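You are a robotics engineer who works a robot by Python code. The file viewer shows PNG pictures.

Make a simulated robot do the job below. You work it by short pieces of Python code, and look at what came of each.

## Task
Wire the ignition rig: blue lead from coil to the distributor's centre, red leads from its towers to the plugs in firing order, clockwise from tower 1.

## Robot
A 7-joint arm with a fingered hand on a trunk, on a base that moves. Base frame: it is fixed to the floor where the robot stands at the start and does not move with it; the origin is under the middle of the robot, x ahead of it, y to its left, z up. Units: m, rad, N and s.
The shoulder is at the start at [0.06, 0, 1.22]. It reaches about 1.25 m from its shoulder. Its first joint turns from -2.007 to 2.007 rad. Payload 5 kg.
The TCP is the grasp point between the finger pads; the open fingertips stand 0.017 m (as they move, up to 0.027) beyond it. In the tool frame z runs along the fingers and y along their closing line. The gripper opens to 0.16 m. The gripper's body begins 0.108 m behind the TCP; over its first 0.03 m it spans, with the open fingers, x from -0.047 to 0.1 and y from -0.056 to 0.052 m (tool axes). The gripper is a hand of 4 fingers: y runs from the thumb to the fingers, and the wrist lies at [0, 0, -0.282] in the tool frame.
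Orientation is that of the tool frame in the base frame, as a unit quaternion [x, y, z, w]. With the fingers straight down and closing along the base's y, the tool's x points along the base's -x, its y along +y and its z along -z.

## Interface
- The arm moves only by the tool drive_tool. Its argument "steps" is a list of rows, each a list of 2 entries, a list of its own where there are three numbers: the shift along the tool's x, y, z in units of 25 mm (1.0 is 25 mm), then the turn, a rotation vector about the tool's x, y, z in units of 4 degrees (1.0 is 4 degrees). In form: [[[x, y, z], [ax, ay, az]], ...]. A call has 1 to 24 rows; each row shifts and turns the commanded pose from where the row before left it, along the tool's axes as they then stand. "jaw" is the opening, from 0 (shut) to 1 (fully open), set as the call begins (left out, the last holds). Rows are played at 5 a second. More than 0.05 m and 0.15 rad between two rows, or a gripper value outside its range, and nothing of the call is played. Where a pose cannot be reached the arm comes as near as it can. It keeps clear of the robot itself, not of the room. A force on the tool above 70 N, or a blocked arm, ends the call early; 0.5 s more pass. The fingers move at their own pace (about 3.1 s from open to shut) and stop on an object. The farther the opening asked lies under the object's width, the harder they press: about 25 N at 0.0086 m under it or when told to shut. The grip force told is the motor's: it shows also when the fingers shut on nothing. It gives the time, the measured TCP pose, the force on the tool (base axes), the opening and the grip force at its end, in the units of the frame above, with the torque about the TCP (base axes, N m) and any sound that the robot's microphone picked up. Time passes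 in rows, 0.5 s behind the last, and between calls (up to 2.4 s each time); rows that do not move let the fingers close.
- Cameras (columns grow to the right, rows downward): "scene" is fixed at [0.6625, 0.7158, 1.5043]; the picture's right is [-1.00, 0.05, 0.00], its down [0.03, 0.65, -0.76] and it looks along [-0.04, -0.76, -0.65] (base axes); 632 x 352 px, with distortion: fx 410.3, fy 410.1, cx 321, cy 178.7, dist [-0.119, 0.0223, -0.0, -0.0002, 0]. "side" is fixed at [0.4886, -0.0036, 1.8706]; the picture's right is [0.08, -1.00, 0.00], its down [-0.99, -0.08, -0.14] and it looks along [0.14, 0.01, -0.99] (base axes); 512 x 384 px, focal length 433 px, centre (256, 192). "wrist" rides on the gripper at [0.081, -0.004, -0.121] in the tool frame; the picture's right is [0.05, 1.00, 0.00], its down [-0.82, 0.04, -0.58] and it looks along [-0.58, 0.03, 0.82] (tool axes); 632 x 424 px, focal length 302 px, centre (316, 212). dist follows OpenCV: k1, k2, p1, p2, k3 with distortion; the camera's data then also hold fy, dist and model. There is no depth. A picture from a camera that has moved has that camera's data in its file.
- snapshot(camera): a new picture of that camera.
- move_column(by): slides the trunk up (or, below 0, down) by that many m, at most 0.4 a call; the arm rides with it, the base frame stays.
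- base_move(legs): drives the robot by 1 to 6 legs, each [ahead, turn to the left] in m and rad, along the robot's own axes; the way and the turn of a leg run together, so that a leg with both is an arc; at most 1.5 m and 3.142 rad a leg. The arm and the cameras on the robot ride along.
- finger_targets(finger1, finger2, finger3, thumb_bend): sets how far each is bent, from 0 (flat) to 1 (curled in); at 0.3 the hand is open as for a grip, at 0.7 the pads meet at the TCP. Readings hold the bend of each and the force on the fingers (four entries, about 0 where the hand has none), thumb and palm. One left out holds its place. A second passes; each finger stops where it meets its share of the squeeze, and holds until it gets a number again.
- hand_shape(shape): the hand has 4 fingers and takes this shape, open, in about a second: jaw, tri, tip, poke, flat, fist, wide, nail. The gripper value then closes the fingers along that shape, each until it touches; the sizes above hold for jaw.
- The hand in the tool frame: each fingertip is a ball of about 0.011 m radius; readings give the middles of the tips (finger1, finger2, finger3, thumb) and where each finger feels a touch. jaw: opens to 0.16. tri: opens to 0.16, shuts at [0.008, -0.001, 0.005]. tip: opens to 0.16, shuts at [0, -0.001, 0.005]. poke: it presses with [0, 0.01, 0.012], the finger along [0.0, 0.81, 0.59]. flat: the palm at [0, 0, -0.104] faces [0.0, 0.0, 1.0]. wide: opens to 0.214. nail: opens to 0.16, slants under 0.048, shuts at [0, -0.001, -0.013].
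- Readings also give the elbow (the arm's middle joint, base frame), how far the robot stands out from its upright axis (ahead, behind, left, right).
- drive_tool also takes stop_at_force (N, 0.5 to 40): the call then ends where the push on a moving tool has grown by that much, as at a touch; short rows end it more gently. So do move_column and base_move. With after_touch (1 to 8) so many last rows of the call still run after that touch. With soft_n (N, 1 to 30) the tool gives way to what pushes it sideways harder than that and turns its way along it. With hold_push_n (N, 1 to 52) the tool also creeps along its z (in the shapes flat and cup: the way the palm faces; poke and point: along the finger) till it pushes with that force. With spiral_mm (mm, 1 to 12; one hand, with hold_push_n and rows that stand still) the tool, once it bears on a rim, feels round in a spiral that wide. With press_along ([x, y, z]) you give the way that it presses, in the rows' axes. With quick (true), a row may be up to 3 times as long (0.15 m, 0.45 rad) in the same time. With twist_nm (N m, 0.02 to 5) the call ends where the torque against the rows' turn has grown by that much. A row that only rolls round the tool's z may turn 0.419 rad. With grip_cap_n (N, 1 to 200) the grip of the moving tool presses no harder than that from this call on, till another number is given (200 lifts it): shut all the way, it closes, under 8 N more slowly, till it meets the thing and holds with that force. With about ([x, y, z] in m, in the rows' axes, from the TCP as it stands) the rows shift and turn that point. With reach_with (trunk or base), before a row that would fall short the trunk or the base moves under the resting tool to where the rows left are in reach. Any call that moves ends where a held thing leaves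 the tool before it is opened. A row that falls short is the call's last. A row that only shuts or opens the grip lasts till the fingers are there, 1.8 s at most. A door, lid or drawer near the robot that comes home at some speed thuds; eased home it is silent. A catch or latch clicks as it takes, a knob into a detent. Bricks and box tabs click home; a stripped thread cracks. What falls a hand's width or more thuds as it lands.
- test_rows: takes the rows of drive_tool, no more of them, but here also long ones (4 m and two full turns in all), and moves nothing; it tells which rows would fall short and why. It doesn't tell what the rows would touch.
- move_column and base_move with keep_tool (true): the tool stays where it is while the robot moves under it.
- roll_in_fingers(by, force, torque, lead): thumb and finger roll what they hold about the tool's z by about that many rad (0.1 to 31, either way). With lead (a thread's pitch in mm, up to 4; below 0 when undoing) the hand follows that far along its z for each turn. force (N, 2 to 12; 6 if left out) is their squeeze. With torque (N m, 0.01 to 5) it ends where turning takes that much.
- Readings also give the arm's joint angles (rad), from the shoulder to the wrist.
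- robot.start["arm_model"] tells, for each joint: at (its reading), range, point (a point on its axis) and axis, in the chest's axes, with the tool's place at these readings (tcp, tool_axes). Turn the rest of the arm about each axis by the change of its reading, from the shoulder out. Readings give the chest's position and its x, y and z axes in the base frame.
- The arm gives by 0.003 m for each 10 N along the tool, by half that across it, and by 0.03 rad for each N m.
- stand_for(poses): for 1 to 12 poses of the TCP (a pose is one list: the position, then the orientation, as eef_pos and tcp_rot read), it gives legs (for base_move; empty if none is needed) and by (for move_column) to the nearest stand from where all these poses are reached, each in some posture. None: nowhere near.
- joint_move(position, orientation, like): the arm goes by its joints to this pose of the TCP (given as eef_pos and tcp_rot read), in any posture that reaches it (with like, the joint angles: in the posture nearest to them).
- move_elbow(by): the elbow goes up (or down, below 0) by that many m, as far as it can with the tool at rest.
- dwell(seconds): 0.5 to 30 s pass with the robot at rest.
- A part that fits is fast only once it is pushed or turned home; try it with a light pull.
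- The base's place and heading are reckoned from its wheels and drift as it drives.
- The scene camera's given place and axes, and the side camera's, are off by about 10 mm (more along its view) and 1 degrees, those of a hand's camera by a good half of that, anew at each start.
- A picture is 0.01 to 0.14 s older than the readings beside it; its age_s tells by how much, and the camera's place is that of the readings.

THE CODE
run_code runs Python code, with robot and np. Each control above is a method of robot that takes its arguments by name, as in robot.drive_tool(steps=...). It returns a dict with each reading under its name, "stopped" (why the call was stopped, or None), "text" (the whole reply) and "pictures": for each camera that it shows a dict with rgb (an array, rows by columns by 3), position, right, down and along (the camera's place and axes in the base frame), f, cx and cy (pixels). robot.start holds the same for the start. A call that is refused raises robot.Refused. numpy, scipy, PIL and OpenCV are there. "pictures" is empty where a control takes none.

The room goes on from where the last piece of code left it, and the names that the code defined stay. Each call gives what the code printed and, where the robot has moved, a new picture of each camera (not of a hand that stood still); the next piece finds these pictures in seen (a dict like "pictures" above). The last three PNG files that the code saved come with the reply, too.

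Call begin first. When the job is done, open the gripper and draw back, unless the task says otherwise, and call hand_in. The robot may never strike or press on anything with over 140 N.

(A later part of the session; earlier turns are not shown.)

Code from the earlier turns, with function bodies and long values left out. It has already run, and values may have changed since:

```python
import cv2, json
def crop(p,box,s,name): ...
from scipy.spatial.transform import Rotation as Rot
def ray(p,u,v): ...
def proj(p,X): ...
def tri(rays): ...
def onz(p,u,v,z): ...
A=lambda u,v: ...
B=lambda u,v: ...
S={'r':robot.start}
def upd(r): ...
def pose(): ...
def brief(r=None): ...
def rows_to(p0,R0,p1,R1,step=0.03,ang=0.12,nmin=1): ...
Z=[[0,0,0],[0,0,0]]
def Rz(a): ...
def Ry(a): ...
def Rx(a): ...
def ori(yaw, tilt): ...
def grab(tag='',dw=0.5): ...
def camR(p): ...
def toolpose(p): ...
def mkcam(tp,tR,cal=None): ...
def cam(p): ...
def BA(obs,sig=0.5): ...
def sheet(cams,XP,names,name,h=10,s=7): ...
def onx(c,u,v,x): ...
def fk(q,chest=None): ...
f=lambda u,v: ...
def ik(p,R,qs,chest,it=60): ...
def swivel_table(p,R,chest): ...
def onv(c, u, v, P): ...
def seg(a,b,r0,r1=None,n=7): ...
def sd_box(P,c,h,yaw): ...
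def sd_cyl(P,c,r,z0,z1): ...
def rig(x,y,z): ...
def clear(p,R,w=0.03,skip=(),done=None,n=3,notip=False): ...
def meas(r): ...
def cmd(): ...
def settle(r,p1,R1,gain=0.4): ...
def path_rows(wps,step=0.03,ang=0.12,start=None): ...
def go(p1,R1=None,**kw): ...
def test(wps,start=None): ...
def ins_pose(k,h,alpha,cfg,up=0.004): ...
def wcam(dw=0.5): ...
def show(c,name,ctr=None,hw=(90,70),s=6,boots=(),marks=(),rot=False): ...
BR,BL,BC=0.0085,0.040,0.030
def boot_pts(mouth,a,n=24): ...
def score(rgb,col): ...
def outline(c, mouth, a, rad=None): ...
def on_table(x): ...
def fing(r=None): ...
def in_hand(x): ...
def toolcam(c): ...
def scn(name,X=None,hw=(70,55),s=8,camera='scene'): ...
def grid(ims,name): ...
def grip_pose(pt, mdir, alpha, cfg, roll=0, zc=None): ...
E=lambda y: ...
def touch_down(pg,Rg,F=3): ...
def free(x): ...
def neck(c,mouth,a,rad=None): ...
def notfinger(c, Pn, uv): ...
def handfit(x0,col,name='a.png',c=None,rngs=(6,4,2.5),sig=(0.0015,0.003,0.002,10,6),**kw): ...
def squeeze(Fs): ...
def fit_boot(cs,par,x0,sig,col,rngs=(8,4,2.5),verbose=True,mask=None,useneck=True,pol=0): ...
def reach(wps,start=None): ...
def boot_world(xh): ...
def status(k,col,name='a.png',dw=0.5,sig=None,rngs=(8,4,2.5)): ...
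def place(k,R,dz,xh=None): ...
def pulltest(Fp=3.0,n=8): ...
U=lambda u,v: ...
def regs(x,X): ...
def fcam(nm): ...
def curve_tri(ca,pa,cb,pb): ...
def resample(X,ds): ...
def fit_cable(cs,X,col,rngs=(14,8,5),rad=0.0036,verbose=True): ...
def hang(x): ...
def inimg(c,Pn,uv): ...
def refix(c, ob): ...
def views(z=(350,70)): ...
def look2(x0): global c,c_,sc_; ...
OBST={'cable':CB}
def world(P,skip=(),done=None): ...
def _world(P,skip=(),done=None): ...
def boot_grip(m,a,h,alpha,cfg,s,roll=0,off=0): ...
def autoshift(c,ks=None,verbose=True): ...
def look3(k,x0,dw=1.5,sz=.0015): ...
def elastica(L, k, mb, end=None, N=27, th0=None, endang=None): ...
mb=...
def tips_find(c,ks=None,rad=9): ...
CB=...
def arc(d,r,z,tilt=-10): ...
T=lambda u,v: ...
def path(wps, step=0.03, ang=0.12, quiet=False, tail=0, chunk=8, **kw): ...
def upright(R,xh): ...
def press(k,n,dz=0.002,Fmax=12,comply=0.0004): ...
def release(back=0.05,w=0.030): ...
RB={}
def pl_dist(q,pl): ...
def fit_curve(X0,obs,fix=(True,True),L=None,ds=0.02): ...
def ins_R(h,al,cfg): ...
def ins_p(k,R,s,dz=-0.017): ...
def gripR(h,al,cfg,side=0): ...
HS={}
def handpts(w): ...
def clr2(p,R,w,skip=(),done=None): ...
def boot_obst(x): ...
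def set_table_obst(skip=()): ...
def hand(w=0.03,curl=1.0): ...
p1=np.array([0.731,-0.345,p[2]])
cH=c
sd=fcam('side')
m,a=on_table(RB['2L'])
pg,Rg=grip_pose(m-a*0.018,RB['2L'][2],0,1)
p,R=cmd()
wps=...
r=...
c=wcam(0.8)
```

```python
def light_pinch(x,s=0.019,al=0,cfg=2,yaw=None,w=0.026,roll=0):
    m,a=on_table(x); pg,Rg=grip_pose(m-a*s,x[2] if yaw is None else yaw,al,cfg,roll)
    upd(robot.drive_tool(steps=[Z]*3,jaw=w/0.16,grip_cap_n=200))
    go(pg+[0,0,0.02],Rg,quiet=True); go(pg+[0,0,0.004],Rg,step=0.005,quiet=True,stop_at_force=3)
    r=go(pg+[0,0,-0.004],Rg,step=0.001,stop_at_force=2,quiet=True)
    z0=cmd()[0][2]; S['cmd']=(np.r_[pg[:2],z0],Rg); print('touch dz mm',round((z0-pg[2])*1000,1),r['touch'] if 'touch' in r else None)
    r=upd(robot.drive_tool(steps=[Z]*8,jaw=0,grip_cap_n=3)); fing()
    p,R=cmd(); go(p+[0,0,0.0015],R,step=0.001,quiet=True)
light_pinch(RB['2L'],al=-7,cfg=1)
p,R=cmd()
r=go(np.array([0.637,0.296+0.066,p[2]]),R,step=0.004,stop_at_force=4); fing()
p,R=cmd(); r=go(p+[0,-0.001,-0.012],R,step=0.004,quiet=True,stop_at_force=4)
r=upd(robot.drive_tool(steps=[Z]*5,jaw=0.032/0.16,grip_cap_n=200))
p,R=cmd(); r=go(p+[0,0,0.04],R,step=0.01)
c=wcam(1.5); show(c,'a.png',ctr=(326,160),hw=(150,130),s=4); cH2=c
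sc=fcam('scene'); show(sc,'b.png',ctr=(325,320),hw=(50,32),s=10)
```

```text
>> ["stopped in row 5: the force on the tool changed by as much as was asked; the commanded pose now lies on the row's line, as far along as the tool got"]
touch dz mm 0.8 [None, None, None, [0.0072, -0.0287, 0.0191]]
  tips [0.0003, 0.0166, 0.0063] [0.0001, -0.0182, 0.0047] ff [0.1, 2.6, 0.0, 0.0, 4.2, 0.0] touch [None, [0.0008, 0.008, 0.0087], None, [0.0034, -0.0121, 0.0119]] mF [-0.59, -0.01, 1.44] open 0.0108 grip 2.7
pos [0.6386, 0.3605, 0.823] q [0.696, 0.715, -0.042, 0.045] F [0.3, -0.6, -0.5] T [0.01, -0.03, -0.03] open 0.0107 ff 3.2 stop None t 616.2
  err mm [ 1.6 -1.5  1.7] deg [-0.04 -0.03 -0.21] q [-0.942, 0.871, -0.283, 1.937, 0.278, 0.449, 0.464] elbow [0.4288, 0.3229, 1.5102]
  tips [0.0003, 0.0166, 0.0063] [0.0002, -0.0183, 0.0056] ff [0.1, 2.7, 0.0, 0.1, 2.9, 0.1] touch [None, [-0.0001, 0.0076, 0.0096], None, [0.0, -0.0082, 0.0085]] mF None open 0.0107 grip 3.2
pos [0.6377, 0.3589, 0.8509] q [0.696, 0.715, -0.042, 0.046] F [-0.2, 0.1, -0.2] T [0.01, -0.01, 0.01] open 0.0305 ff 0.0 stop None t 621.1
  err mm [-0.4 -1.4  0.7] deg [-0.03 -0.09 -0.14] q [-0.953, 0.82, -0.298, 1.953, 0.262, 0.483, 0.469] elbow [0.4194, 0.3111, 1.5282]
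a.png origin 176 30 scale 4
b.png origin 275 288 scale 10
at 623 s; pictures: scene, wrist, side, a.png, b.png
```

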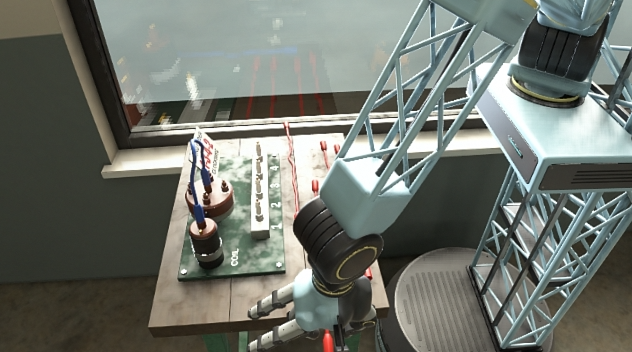

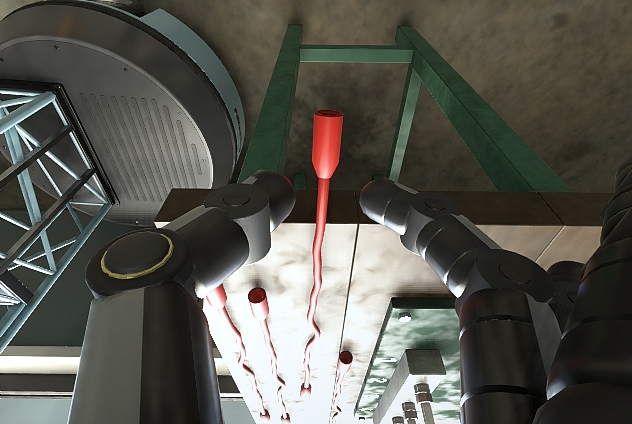

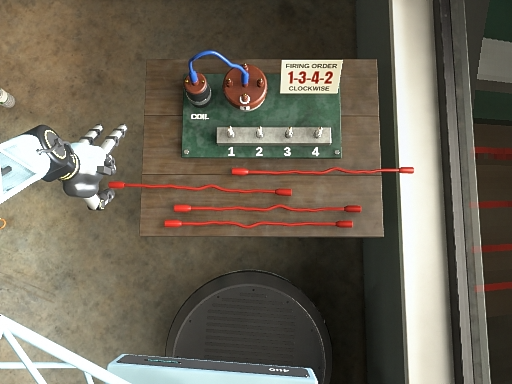

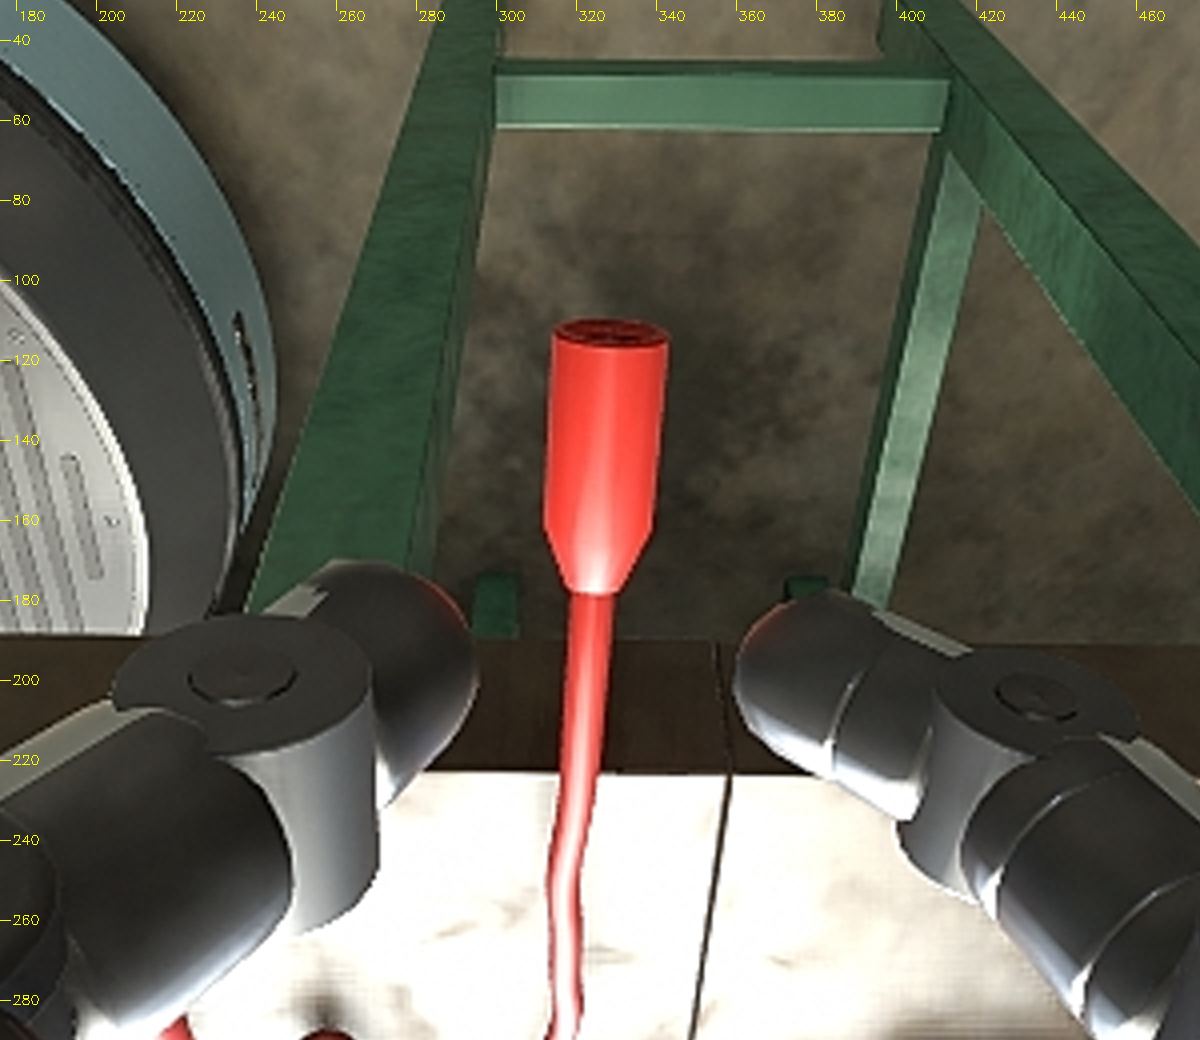

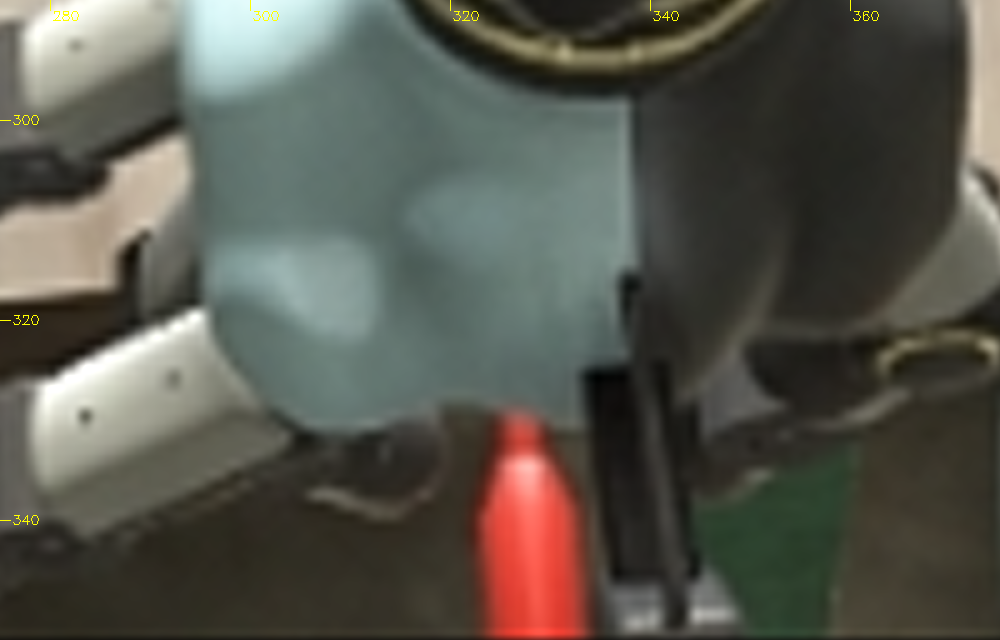

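```python
sd=fcam('side')
for sgn in (1,):
    x2L=fit_boot([cH2,sd],free,[0.638,0.378,0.793,92,10],[.005,.008,.008,10,15],'r',rngs=(9,5,3,2),mask=inimg); print(free(x2L))
x1R=fit_boot([cH,sd],free,[0.733,-0.38,0.793,-86,10],[.005,.008,.008,10,15],'r',rngs=(9,5,3,2),mask=inimg); print(free(x1R))
show(cH2,'a.png',ctr=(326,160),hw=(80,70),s=6,boots=[free(x2L)]); show(cH,'b.png',ctr=(326,160),hw=(80,70),s=6,boots=[free(x1R)])
print(mb, CB.round(3)[::2] if isinstance(CB,np.ndarray) else CB)
for kk in (1e-3,2e-3,3e-3,4e-3):
    for mb_ in (0.05,0.1,0.15):
        X,th,E_=elastica(0.277,kk,mb_); print(kk,mb_,'mouth',X[-1].round(3),'apex',X[:,1].max().round(3),'end',np.degrees(th[-1]).round())
```

```text
fit [ 0.6381  0.3785  0.7907 91.2697 15.8563] n [30, 32] [7, 11] med px 0.45
(array([0.6381, 0.3785, 0.7907]), array([-0.0213,  0.9617, -0.2732]))
fit [  0.7302  -0.3861   0.7801 -84.6276  10.3375] n [30, 32] [11, 11] med px 0.26
(array([ 0.7302, -0.3861,  0.7801]), array([ 0.0921, -0.9794, -0.1794]))
a.png origin 246 90 scale 6
b.png origin 246 90 scale 6
0.3 [[ 0.885 -0.009  0.88 ]
 [ 0.892 -0.     0.903]
 [ 0.892  0.007  0.919]
 [ 0.892  0.015  0.933]
 [ 0.889  0.023  0.947]
 [ 0.886  0.032  0.961]]
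0.001 0.05 mouth [ 0.157 -0.181] apex 0.033 end 166.0
0.001 0.1 mouth [ 0.132 -0.199] apex 0.03 end 173.0
0.001 0.15 mouth [ 0.117 -0.21 ] apex 0.027 end 176.0
0.002 0.05 mouth [ 0.243 -0.069] apex 0.055 end 136.0
0.002 0.1 mouth [ 0.206 -0.123] apex 0.046 end 153.0
0.002 0.15 mouth [ 0.18 -0.15] apex 0.041 end 162.0
0.003 0.05 mouth [0.268 0.073] apex 0.092 end 100.0
0.003 0.1 mouth [ 0.252 -0.036] apex 0.064 end 130.0
0.003 0.15 mouth [ 0.226 -0.088] apex 0.054 end 145.0
0.004 0.05 mouth [0.187 0.241] apex 0.241 end 52.0
0.004 0.1 mouth [0.266 0.063] apex 0.091 end 105.0
0.004 0.15 mouth [ 0.255 -0.018] apex 0.07 end 126.0
at 623 s; pictures: a.png, b.png
```

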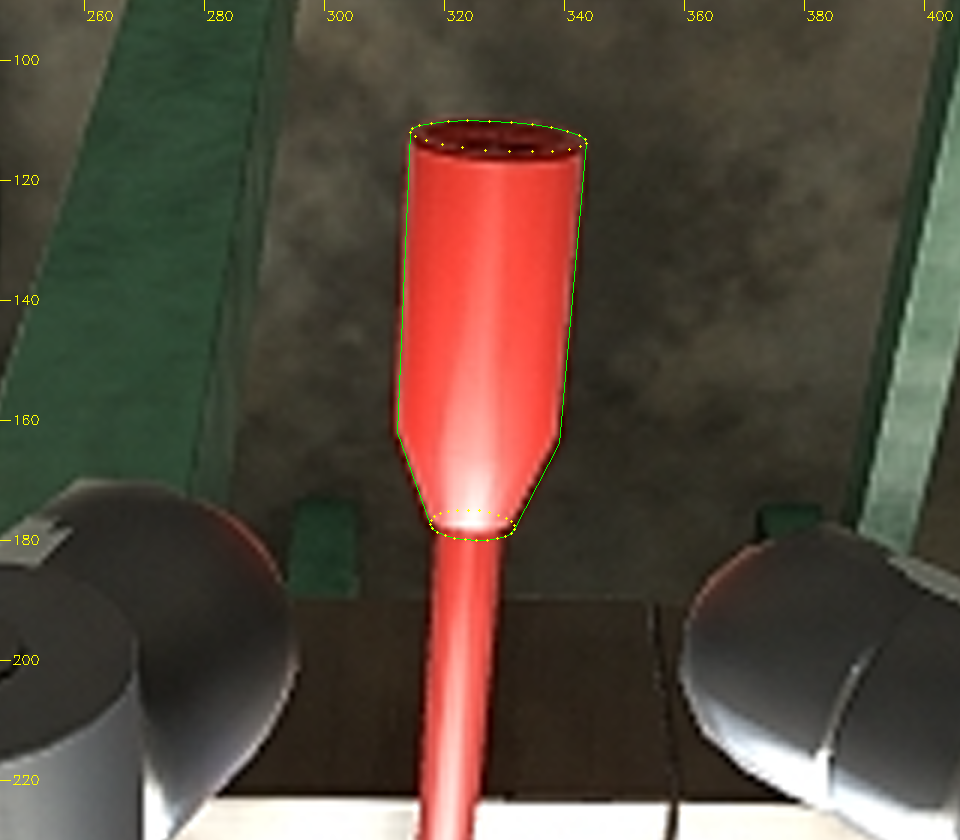

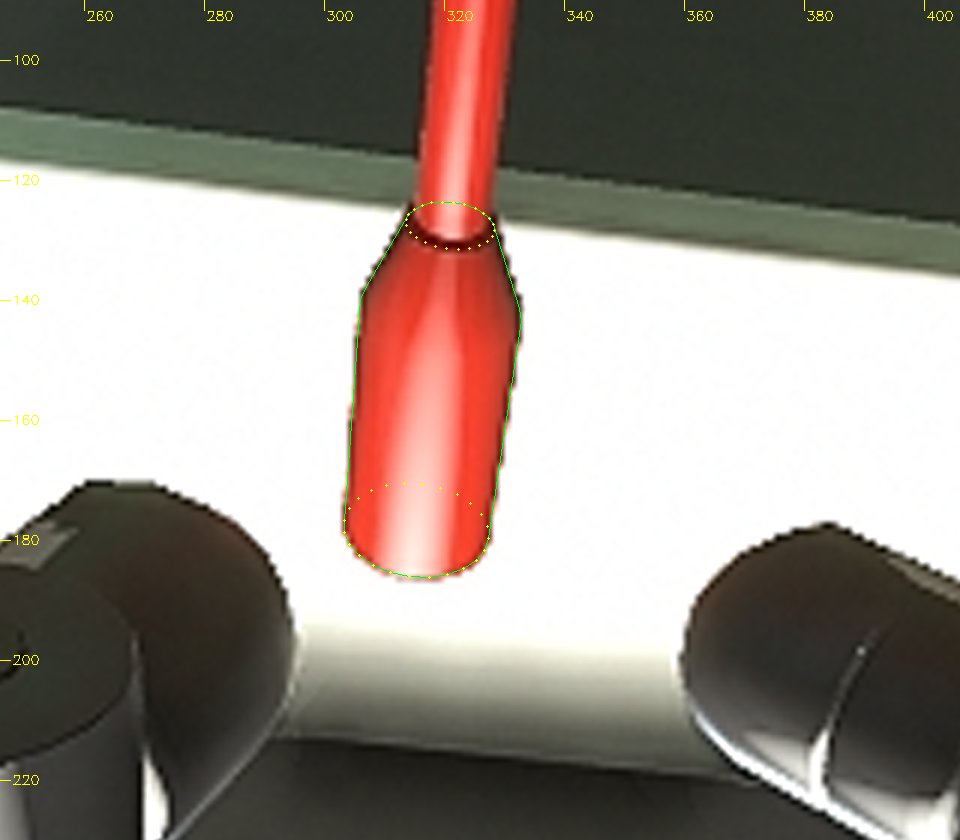

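```python
for k in list(OBST):
    if k.startswith('b_'): del OBST[k]
S['curl']=1.0; HS.clear()
def linked(p,R,X,w=0.012):
    poly=np.array([(0,.005),(.04,-.012),(.057,-.048),(.035,-.10),(-.035,-.105),(-.057,-.048),(-.035,-.015)],np.float32)
    Q=(X-p)@R; n=0
    for a,b in zip(Q[:-1],Q[1:]):
        if a[0]*b[0]<0:
            q=a+(b-a)*a[0]/(a[0]-b[0])
            if cv2.pointPolygonTest(poly,(float(q[1]),float(q[2])),False)>0: n+=int(np.sign(b[0]))
    return n
for cfg in (2,):
  for side in (0,10,20):
    print('cfg',cfg,'side',side)
    for al in (45,52,58,64,70):
        row=[]
        for h in (-55,-50,-45,-40,-35,-30):
            R=gripR(h,al,cfg,side); p=ins_p('TL',R,0.024)
            hd_,sf=clr2(p,R,0.016,('TL',),{'coil','C'})
            row.append('%d: %.0f %s-%s / %.0f %s%s'%(h,hd_[0],hd_[1][:4],hd_[2],sf[0],sf[1][:4],' L' if linked(p,R,OBST['blue']) else ''))
        print('  ',al,' | '.join(row))
```

```text
cfg 2 side 0
   45 -55: -4 thum-coil / -19 thum L | -50: -8 thum-coil / -16 thum | -45: -10 thum-coil / -14 thum | -40: -12 thum-coil / -12 thum | -35: -12 thum-coil / -11 thum | -30: -12 thum-coil / -10 thum
   52 -55: 5 thum-coil / -19 thum | -50: 1 thum-coil / -15 thum | -45: -2 thum-coil / -12 thum | -40: -6 thum-coil / -10 thum | -35: -8 thum-coil / -13 palm | -30: -9 thum-coil / -12 palm
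   58 -55: 10 ftip-C / -16 thum | -50: 8 ftip-C / -14 thum | -45: 4 thum-coil / -13 cam | -40: 0 thum-coil / -13 cam | -35: -2 thum-coil / -13 palm | -30: -5 thum-coil / -12 cam
   64 -55: 11 ftip-C / -11 palm | -50: 9 ftip-C / -14 palm | -45: 7 ftip-C / -11 palm | -40: 5 ftip-C / -13 palm | -35: 3 thum-coil / -11 palm | -30: -1 thum-coil / -9 palm
   70 -55: 11 ftip-C / -12 palm | -50: 10 ftip-C / -14 palm | -45: 8 ftip-C / -13 palm | -40: 6 ftip-C / -15 palm | -35: 5 ftip-C / -12 palm | -30: 3 ftip-C / -11 palm
cfg 2 side 10
   45 -55: 1 thum-coil / -13 palm | -50: -2 thum-coil / -9 palm | -45: -3 thum-coil / -7 thum | -40: -4 thum-coil / -5 thum | -35: -6 thum-coil / -4 thum | -30: -4 thum-coil / -3 thum
   52 -55: 9 f3-P1 / -13 palm | -50: 6 thum-coil / -8 palm | -45: 4 thum-coil / -7 palm | -40: 0 f3-P2 / -5 palm | -35: -2 f3-P2 / -1 palm | -30: -1 thum-coil / -1 thum
   58 -55: 10 ftip-C / -10 palm | -50: 8 ftip-C / -8 palm | -45: 6 ftip-C / -6 palm | -40: 3 f3-P2 / -6 palm | -35: 1 f3-P2 / -5 palm | -30: 3 ftip-C / -3 palm
   64 -55: 10 f3-P1 / -10 palm | -50: 8 ftip-T1 / -10 palm | -45: 6 ftip-T1 / -8 palm | -40: 5 ftip-T1 / -7 palm | -35: 4 f3-P2 / -7 palm | -30: 3 ftip-C / -8 palm
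   70 -55: 10 ftip-T1 / -13 palm | -50: 8 ftip-T1 / -11 palm | -45: 6 ftip-T1 / -11 palm | -40: 5 ftip-T1 / -11 palm | -35: 5 ftip-C / -11 palm | -30: 3 ftip-C / -11 palm
cfg 2 side 20
   45 -55: -2 f3-P1 / -3 thum | -50: 4 f3-P1 / -1 thum | -45: 3 ftip-T1 / 1 thum | -40: -6 f3-P2 / 2 thum | -35: -11 f3-P2 / 3 thum | -30: -7 f3-P2 / 5 thum
   52 -55: 2 f3-P1 / 2 thum | -50: 5 ftip-T1 / 4 thum | -45: 2 ftip-T1 / 5 thum | -40: -4 f3-P2 / 6 thum | -35: -12 f3-P2 / 6 thum | -30: -8 f3-P2 / 7 thum
   58 -55: 3 f3-P1 / -0 palm | -50: 4 ftip-T1 / 2 palm | -45: 2 ftip-T1 / 3 palm | -40: -5 f3-P2 / 4 palm | -35: -14 f3-P2 / 5 palm | -30: -8 f3-P2 / 6 palm
   64 -55: 5 f3-P1 / -10 palm | -50: 4 ftip-T1 / -9 palm | -45: 1 ftip-T1 / -8 palm | -40: -6 f3-P2 / -7 palm | -35: -14 f3-P2 / -7 palm | -30: -5 f3-P2 / -6 palm
   70 -55: 5 f3-P1 / -10 palm | -50: 3 ftip-T1 / -10 palm | -45: 1 ftip-T1 / -10 palm | -40: -7 f3-P2 / -9 palm | -35: -10 f3-P2 / -9 palm | -30: -4 f3-P2 / -8 palm
at 623 s; pictures: none, as the robot has not moved
```

```python
def grip_free(m,a,al,side,s,cfg,roll=0,off=0.0004):
    # tool pose that holds boot (m,a) at in_hand([off,-0.001,s,al,side]); roll 0: tool z in the boot's vertical plane (before the side turn)
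    S0=S['cfg']; S['cfg']=cfg; mt,at=in_hand([off,-0.001,s,al,side]); S['cfg']=S0
    sg=-1 if cfg==2 else 1; nt=np.array([-sg*np.sin(np.radians(al)),0,np.cos(np.radians(al))])
    n=np.array([0,0,-1.])-a*(-a[2]); n/=np.linalg.norm(n); n=Rot.from_rotvec(a*np.radians(roll)).apply(n)
    R=np.c_[a,n,np.cross(a,n)]@np.c_[at,nt,np.cross(at,nt)].T
    return m-R@mt,R
m,a=free(x2L); S['curl']=1.0
set_table_obst(('2L','2R'))
for ro in (-20,-10,0,10,20):
    pg,Rg=grip_free(m,a,57,14,0.024,2,ro); print(ro,pg.round(3),Rg[:,2].round(2),Rg[:,1].round(2),clear(pg,Rg,0.03,n=3))
pg,Rg=grip_free(m,a,57,14,0.024,2,0)
p,R=cmd()
ph=pg-Rg[:,2]*0.035
for mid in (0,180):
    wps=[(p+[0,0,0.08],R),(p+[0,-0.03,0.10],ori(mid,5)),(ph+[0,0,0.08],Rg),(ph,Rg)]
    Ri=gripR(-50,57,2,14); Rm=gripR(-90,57,2,14)
    print(mid,reach(wps+[(pg,Rg),(pg+[0,0,0.08],Rg),(np.array([0.68,0.25,0.98]),Rm),(np.array([0.78,0.12,0.98]),Ri),(ins_p('TL',Ri,0.024),Ri)]))
for d in ((0,0,0.022),(-0.015,0,0.022),(-0.03,0,0.022),(-0.05,0,0.024),(-0.08,0,0.03),(-0.03,0.01,0.022),(-0.05,0.02,0.022),(-0.08,0.03,0.022)):
    print(d,clr2(ins_p('TL',Ri,0.024)+d,Ri,0.012,('TL',)))
```

```text
-20 [0.636 0.352 0.8  ] [ 0.36  0.67 -0.65] [-0.91  0.12 -0.39] [(-10.4, 'f1', 'table'), (1.5, 'cam', 'b_3L'), (7.6, 'cam', 'table')]
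-10 [0.636 0.352 0.801] [ 0.28  0.65 -0.7 ] [-0.96  0.17 -0.23] [(-0.4, 'f1', 'table'), (4.4, 'cam', 'b_3L'), (13.8, 'cam', 'table')]
0 [0.637 0.352 0.801] [ 0.19  0.64 -0.75] [-0.98  0.21 -0.07] [(8.6, 'cam', 'b_3L'), (12.6, 'f1', 'table'), (20.3, 'thumb', 'table')]
10 [0.637 0.353 0.802] [ 0.09  0.63 -0.77] [-0.96  0.26  0.1 ] [(13.4, 'thumb', 'table'), (14.6, 'cam', 'b_3L'), (21.1, 'ttip', 'table')]
20 [0.638 0.353 0.802] [-0.01  0.62 -0.78] [-0.92  0.3   0.25] [(5.5, 'thumb', 'table'), (18.3, 'ttip', 'table'), (21.3, 'cam', 'b_3L')]
0 True
180 True
(0, 0, 0.022) ((8.4, 'ftip', 'C'), (-6.6, 'thumb', 'blue'))
(-0.015, 0, 0.022) ((18.3, 'ftip', 'C'), (0.9, 'thumb', 'blue'))
(-0.03, 0, 0.022) ((20.4, 'f3', 'P1'), (6.5, 'thumb', 'blue'))
(-0.05, 0, 0.024) ((29.2, 'ftip', 'T1'), (18.4, 'thumb', 'blue'))
(-0.08, 0, 0.03) ((48.4, 'ftip', 'P1'), (41.1, 'thumb', 'blue'))
(-0.03, 0.01, 0.022) ((13.8, 'f3', 'P1'), (-1.9, 'thumb', 'blue'))
(-0.05, 0.02, 0.022) ((21.0, 'f3', 'P1'), (11.6, 'thumb', 'blue'))
(-0.08, 0.03, 0.022) ((45.2, 'ttip', 'coilb'), (41.3, 'thumb', 'blue'))
at 623 s; pictures: scene, wrist, side
```

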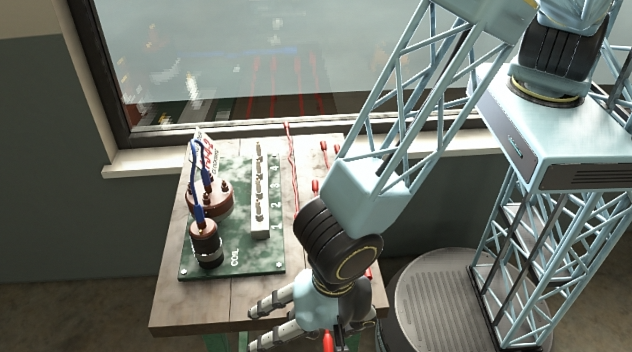

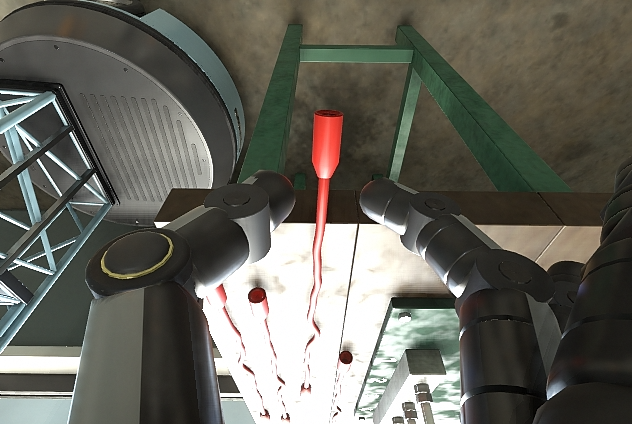

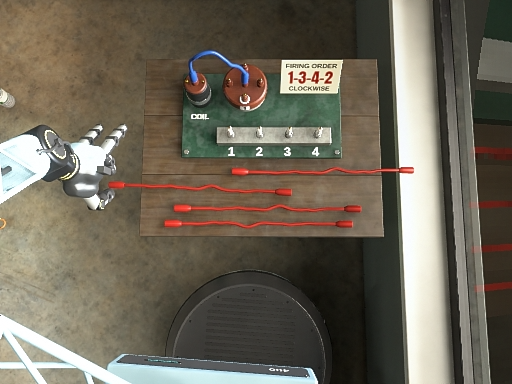

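```python
def trace(wps,q=None,start=None,n=12,verbose=True):
    q=np.array(S['r']['joint angles'] if q is None else q,float); p0,R0=start or cmd(); ch=S['r']['chest position']; worst=0
    for p1,R1 in wps:
        rv=Rot.from_matrix(R1@R0.T).as_rotvec()
        for t in np.linspace(0,1,n+1)[1:]:
            q,e=ik(p0+(p1-p0)*t,Rot.from_rotvec(rv*t).as_matrix()@R0,q,ch); worst=max(worst,e)
        p0,R0=p1,R1
        if verbose: print('  ',np.round(p1,2),'q',q.round(2),'elbow',fk(q)[2][3].round(2),'err',round(worst*1000,1))
    return q,worst
pg,Rg=grip_free(m,a,57,14,0.024,2,4); ph=pg-Rg[:,2]*0.035
for mid in (0,180):
    print(mid)
    trace([(p+[0,0,0.08],R),(p+[0,-0.03,0.10],ori(mid,5)),(ph+[0,0,0.08],Rg),(pg,Rg),(np.array([0.68,0.25,0.98]),Rm),(np.array([0.78,0.12,0.98]),Ri),(ins_p('TL',Ri,0.024),Ri)])
```

```text
0
   [0.64 0.36 0.93] q [-0.99  0.69 -0.36  1.97  0.22  0.6   0.49] elbow [0.38 0.28 1.58] err 0.0
   [0.64 0.33 0.95] q [-0.59  0.55  0.07  2.12 -0.22  0.41 -0.72] elbow [0.43 0.17 1.62] err 0.0
   [0.63 0.33 0.91] q [-0.26  0.7   0.11  2.36 -1.06 -0.61 -1.51] elbow [0.52 0.1  1.58] err 0.0
   [0.64 0.35 0.8 ] q [-0.34  0.95  0.06  2.25 -0.88 -0.7  -1.68] elbow [0.59 0.15 1.48] err 0.1
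   [0.68 0.25 0.98] q [-0.56  0.66  0.23  1.98 -0.87  1.01 -1.64] elbow [0.46 0.19 1.59] err 0.1
   [0.78 0.12 0.98] q [-0.36  0.55  0.05  2.23 -1.66  0.51 -1.8 ] elbow [0.46 0.11 1.62] err 0.1
   [0.88 0.09 0.94] q [-0.29  0.7   0.01  2.03 -1.66  0.44 -1.9 ] elbow [0.52 0.1  1.57] err 0.1
180
   [0.64 0.36 0.93] q [-0.99  0.69 -0.36  1.97  0.22  0.6   0.49] elbow [0.38 0.28 1.58] err 0.0
   [0.64 0.33 0.95] q [-1.12  0.71 -0.65  2.02  0.71  0.74  1.56] elbow [0.36 0.3  1.58] err 0.0
   [0.63 0.33 0.91] q [-0.71  0.74 -0.39  2.36  2.03  0.89  1.85] elbow [0.47 0.23 1.56] err 0.0
   [0.64 0.35 0.8 ] q [-0.71  0.99 -0.33  2.25  2.21  0.97  1.74] elbow [0.52 0.28 1.46] err 0.1
   [0.68 0.25 0.98] q [-1.68  1.59 -1.56  1.98  1.08  1.2   3.  ] elbow [0.17 0.5  1.21] err 0.2
   [0.78 0.12 0.98] q [-1.11  0.74 -0.84  2.23  0.65  0.01  2.39] elbow [0.37 0.31 1.57] err 0.2
   [0.88 0.09 0.94] q [-0.86  0.85 -0.7   2.03  0.61  0.02  2.35] elbow [0.46 0.28 1.53] err 0.2
at 623 s; pictures: none, as the robot has not moved
```

```python
wps=[(p+[0,0,0.08],R),(p+[0,-0.03,0.10],ori(0,5)),(ph+[0,0,0.08],Rg),(ph,Rg)]
r=path(wps)
c3=wcam(1.0); sd=fcam('side')
x2L=fit_boot([cH2,c3,sd],free,x2L,[.004,.005,.005,8,10],'r',rngs=(9,5,3,2),mask=inimg); m,a=free(x2L); print(m,a)
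show(c3,'a.png',ctr=(326,160),hw=(110,90),s=5,boots=[(m,a)])
t=cmd(); print('boot pt in tool',t[1].T@(m-a*0.024-t[0]),t[1].T@a)
```

```text
pos [0.6319, 0.329, 0.8283] q [-0.584, 0.734, 0.218, 0.27] F [0.0, -0.9, -0.2] T [-0.02, 0.01, 0.01] open 0.0305 ff 0.0 stop None t 631.5
  err mm [ 0.3 -1.4  0.3] deg [0.02 0.33 0.39] q [-0.262, 0.887, 0.091, 2.295, -0.946, -0.67, -1.674] elbow [0.5813, 0.1105, 1.5026]
fit [ 0.6379  0.3778  0.7903 89.9109 12.8802] n [29, 32, 0] [6, 11, 6] med px 0.53
[0.6379 0.3778 0.7903] [ 0.0015  0.9748 -0.2229]
a.png origin 216 70 scale 5
boot pt in tool [ 0.0019 -0.0004  0.0412] [-0.5753  0.2196  0.7879]
at 632 s; pictures: scene, wrist, side, a.png
```

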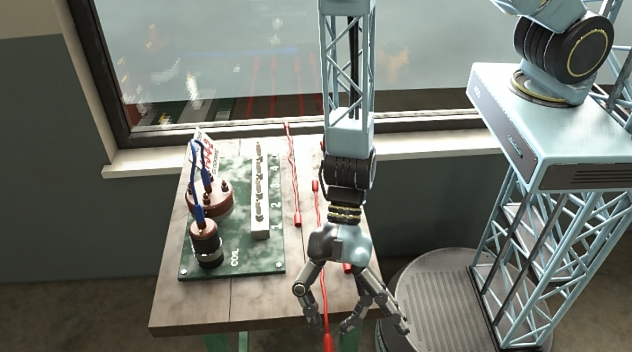

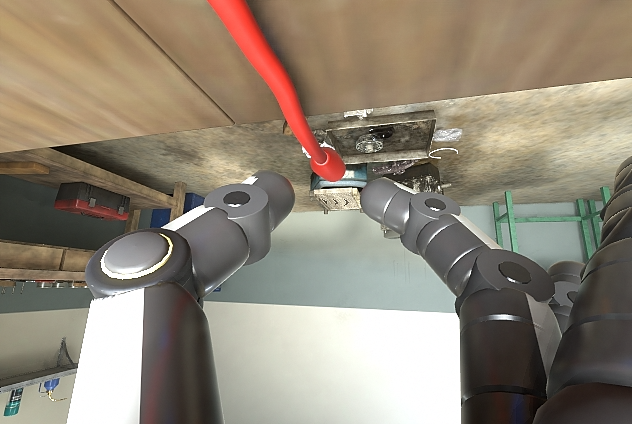

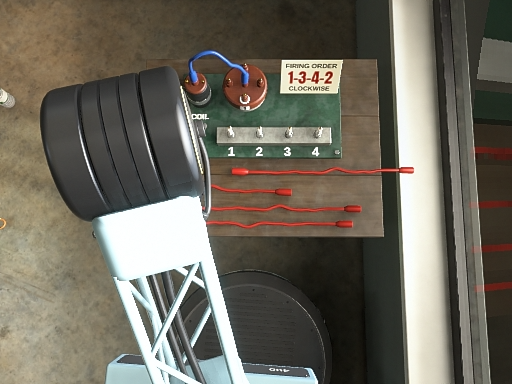

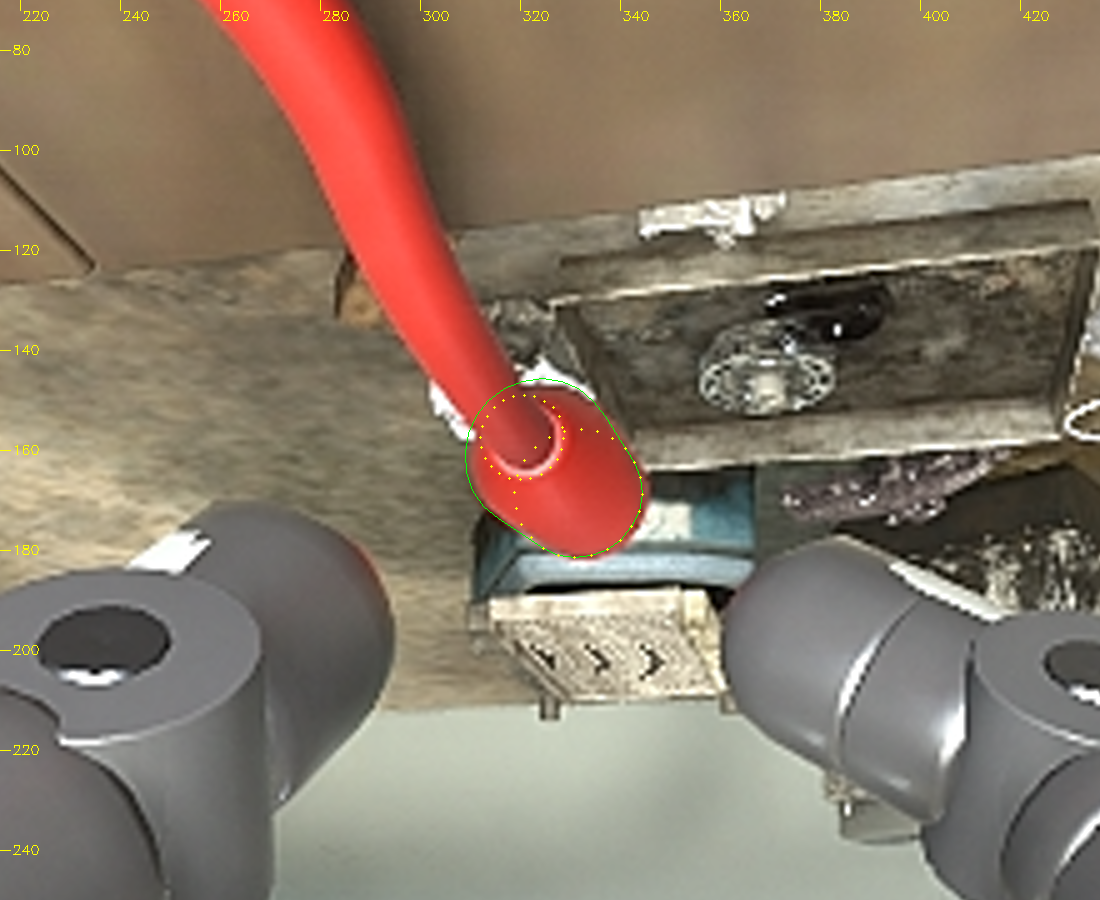

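```python
pg,Rg=grip_free(m,a,56,14,0.024,2,4); print(clear(pg,Rg,0.03,n=3))
r=go(pg,Rg,step=0.005,stop_at_force=3,tail=1)
c=wcam(0.5); S['cfg']=2
xh=handfit([0.0004,-0.001,0.024,56,14],'r','a.png',c=c,sig=(0.002,0.003,0.001,8,6),rngs=(7,4,2.5))
r=upd(robot.drive_tool(steps=[Z]*8,jaw=0,grip_cap_n=3)); fing()
c=wcam(0.5); xh=handfit(xh,'r','b.png',c=c,sig=(0.002,0.003,0.001,8,6),rngs=(7,4,2.5))
```

```text
[(3.3, 'cam', 'b_3L'), (13.5, 'thumb', 'table'), (16.2, 'f1', 'table')]
pos [0.6365, 0.3516, 0.7993] q [-0.568, 0.738, 0.229, 0.284] F [0.7, 0.8, 0.1] T [0.0, 0.02, 0.01] open 0.0305 ff 0.1 stop None t 634.6
  err mm [ 0.4  0.1 -0.4] deg [0.28 0.12 0.13] q [-0.288, 0.969, 0.096, 2.251, -0.871, -0.73, -1.709] elbow [0.5957, 0.1255, 1.4677]
fit [ 0.0007 -0.0017  0.0269 55.7186 14.9597] n [32] [11] med px 0.2
a.png origin 236 130 scale 6
  tips [0.0001, 0.0197, 0.0072] [0.0, -0.018, 0.0051] ff [0.0, 3.7, 0.0, 0.0, 3.6, 0.1] touch [None, [-0.0029, 0.0103, 0.0081], None, [0.0021, -0.0087, 0.0039]] mF [0.06, -0.08, -0.07] open 0.0112 grip 3.1
fit [ 0.001   0.0008  0.0271 55.6827 11.8739] n [22] [11] med px 0.12
b.png origin 236 130 scale 6
at 638 s; pictures: scene, wrist, side, a.png, b.png
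```

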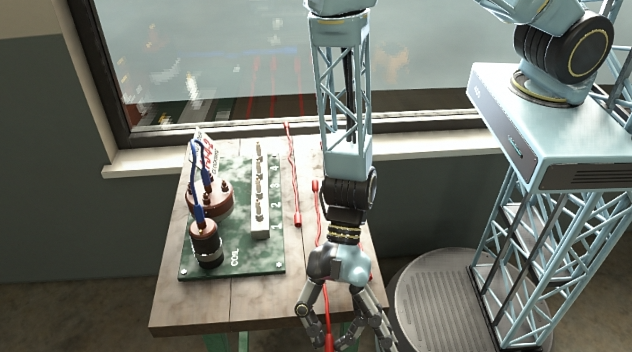

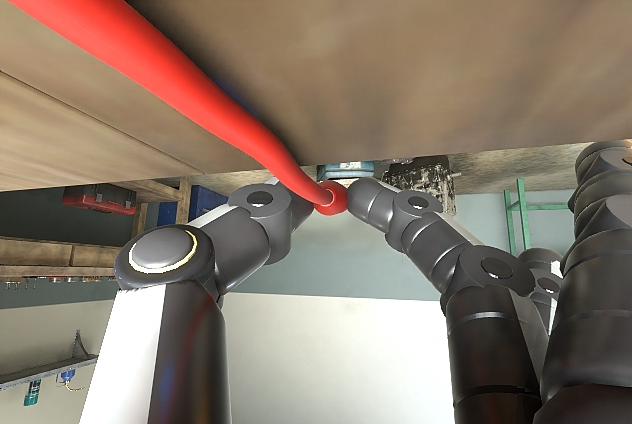

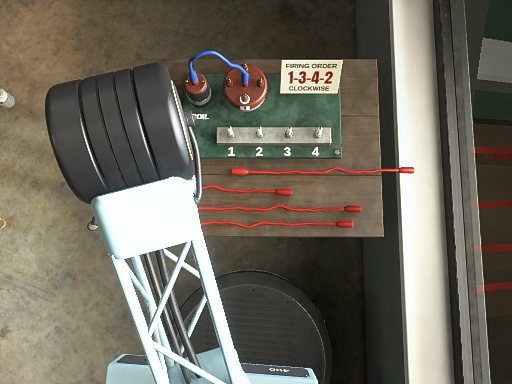

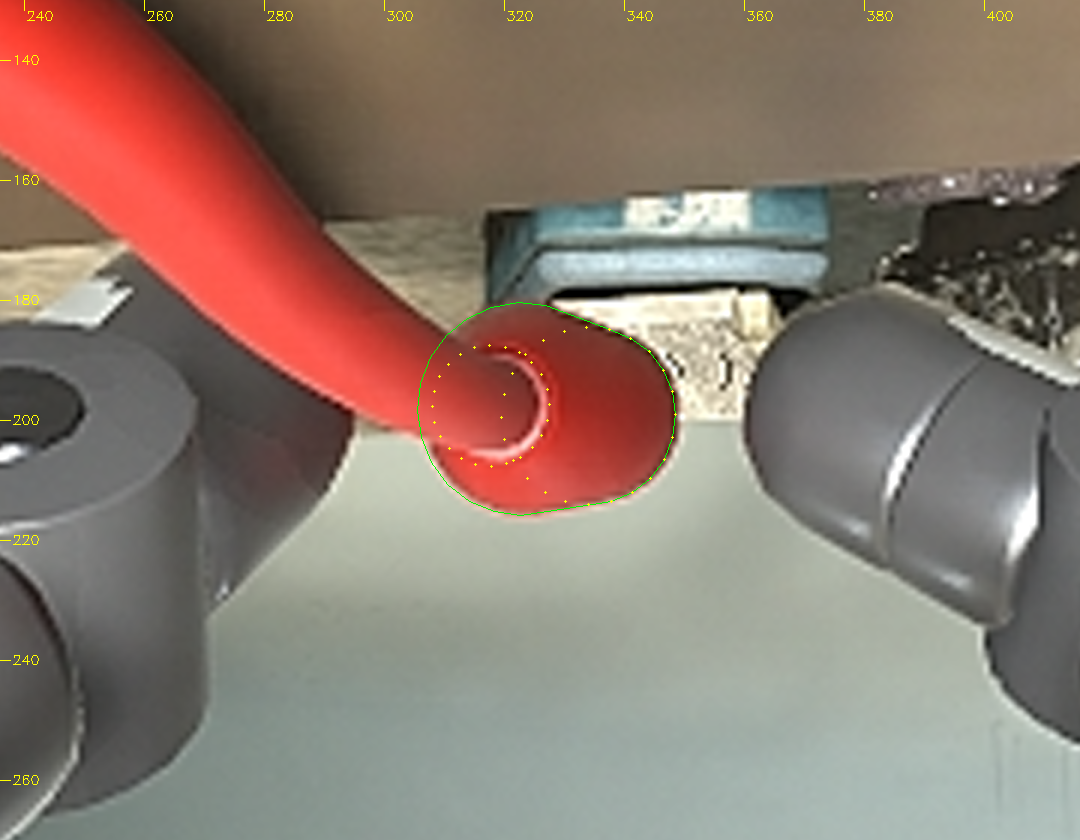

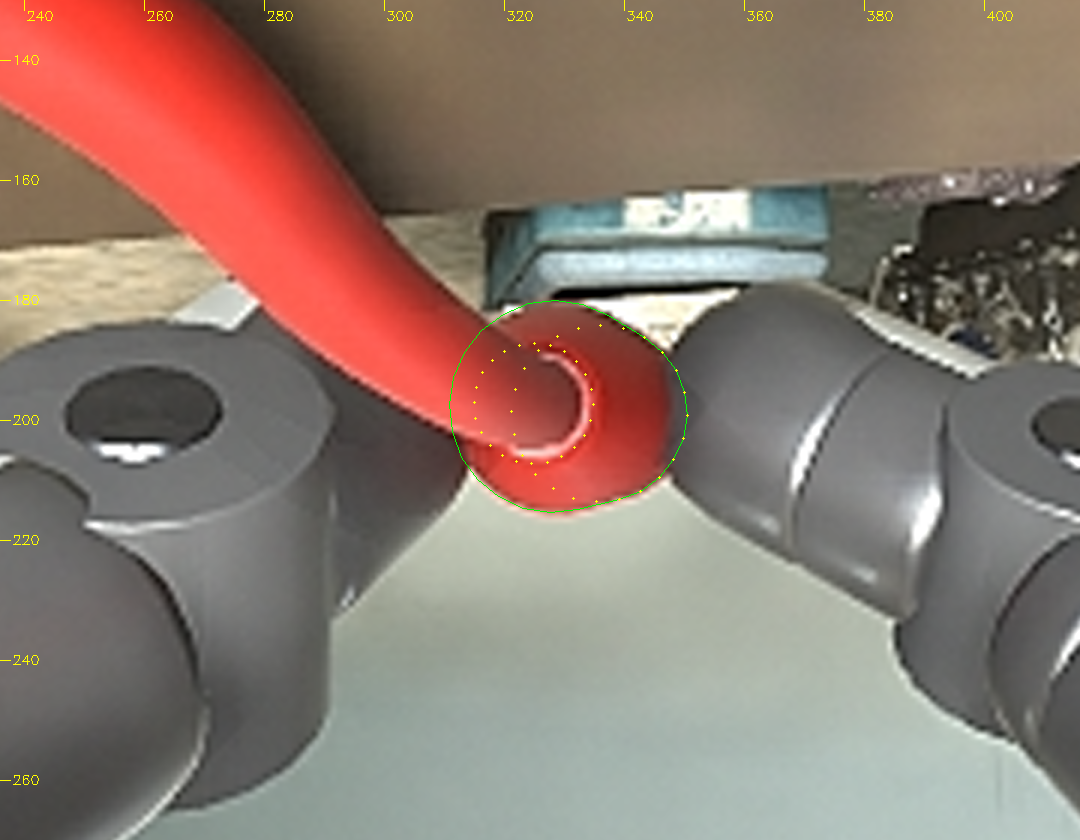

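```python
p,R=cmd(); go(p+[0,0,0.015],R,step=0.005,quiet=True)
squeeze((8,12,16,20,26,32))
S['xh']=np.array([0.0007,0.0005,0.0245,55.7,12.]); SIG2=(0.0006,0.003,0.0003,10,8)
c=wcam(0.5); xh=handfit(S['xh'],'r',None,c=c,sig=SIG2,rngs=(7,4,2.5))
p,R=cmd()
def pitchR(R,deg,xh=None):
    a=R@in_hand(S['xh'] if xh is None else xh)[1]; ax=np.cross(a,[0,0,-1.]); ax/=np.linalg.norm(ax)
    return Rot.from_rotvec(ax*np.radians(deg)).as_matrix()@R
R1=pitchR(R,18); R2=pitchR(R,48); R3=upright(R,S['xh'])
print('heading after upright',np.degrees(np.arctan2(*(R3@np.array([0.,-1,0]))[[1,0]]))-90)
wps=[(np.array([0.637,0.34,0.865]),R1),(np.array([0.66,0.28,0.93]),R2)]
r=path(wps,step=0.015,ang=0.07,stop_at_force=None) if False else path(wps,step=0.012,ang=0.06)
fing(); c=wcam(0.5); xh=handfit(S['xh'],'r','a.png',c=c,sig=SIG2,rngs=(7,4,2.5))
```

```text
tips [0.0003, 0.017, 0.0052] [0.0, -0.0167, 0.0046] ff [0.0, 22.3, 0.0, 0.0, 22.5, 0.0] touch [None, [-0.0019, 0.0102, 0.0069], None, [0.001, -0.0062, 0.0045]] mF [-0.08, 0.1, -0.26] open 0.0103 grip 24.7
fit [ 0.0006  0.0017  0.0244 52.6363  7.6285] n [21] [11] med px 0.34
heading after upright -98.80386578657345
pos [0.6603, 0.2795, 0.9297] q [-0.622, 0.781, -0.063, -0.006] F [-0.1, 0.8, -0.3] T [0.05, 0.01, -0.01] open 0.0105 ff 24.7 stop None t 651.0
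  err mm [ 0.3 -0.5 -0.3] deg [-0.05  0.1  -0.16] q [-0.133, 0.681, 0.559, 2.098, -0.864, 0.63, -1.574] elbow [0.5171, 0.0671, 1.5852]
  tips [0.0003, 0.017, 0.0052] [0.0, -0.0167, 0.0046] ff [0.1, 22.9, 0.0, 0.1, 22.9, 0.1] touch [None, [-0.0011, 0.0086, 0.0059], None, [0.001, -0.0066, 0.0036]] mF None open 0.0105 grip 24.7
fit [-0.0002  0.0023  0.0244 52.8752  3.9893] n [32] [2] med px 0.14
a.png origin 236 130 scale 6
at 652 s; pictures: scene, wrist, side, a.png
```

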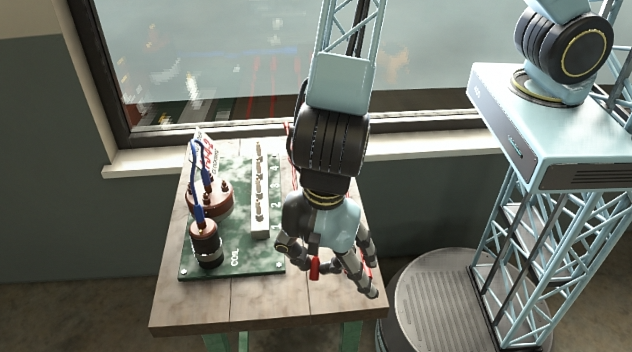

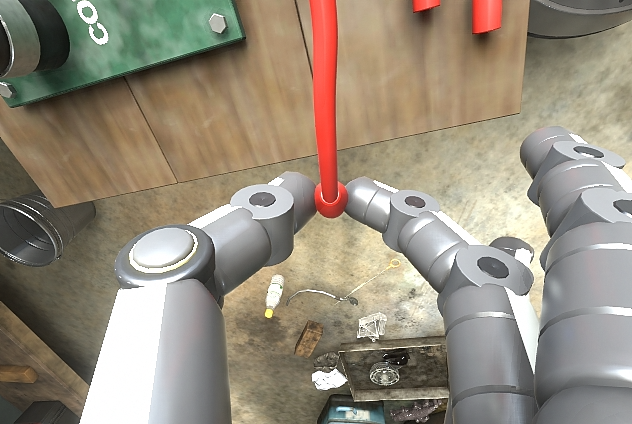

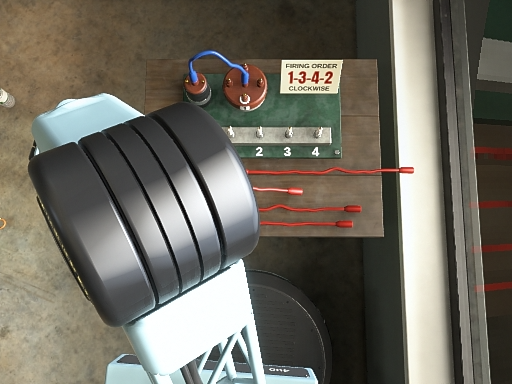

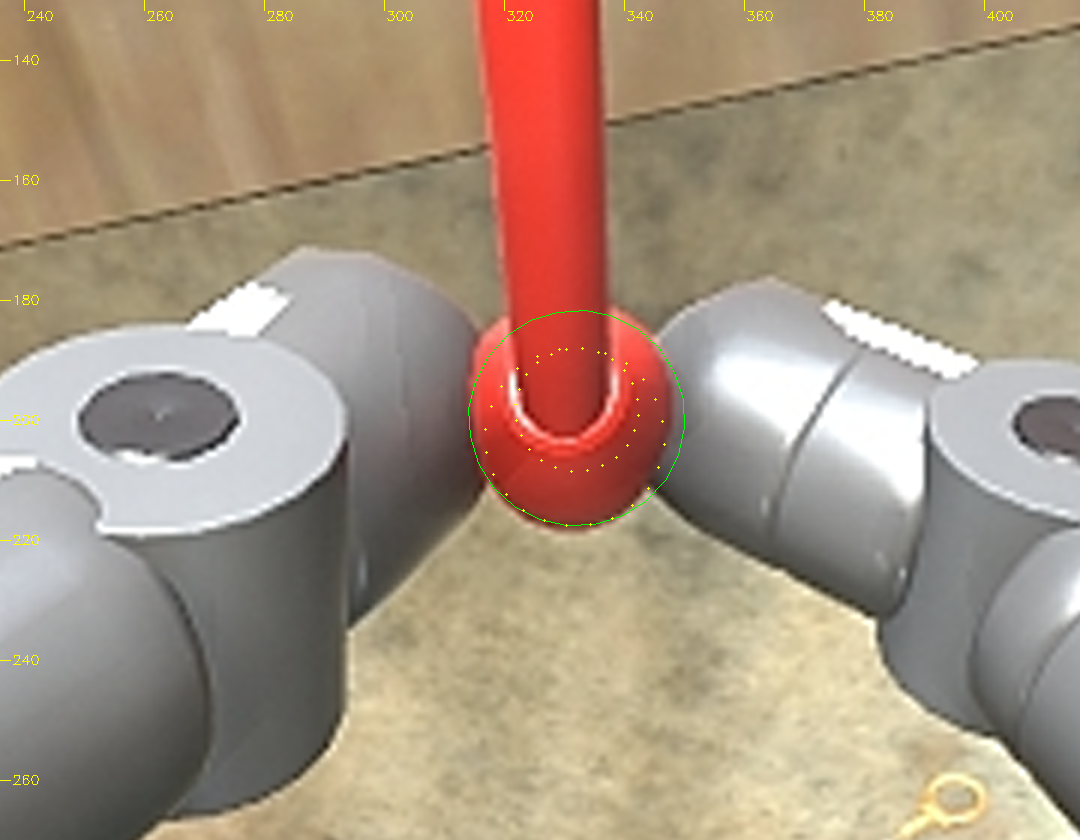

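```python
print(BR,BL,BC)
show(c,'a.png',ctr=(330,200),hw=(35,30),s=15)
sc=fcam('scene'); show(sc,'b.png',ctr=(315,268),hw=(25,22),s=20,boots=[boot_world(S['xh'])])
```

```text
0.0085 0.04 0.03
a.png origin 295 170 scale 15
b.png origin 290 246 scale 20
at 652 s; pictures: a.png, b.png
```

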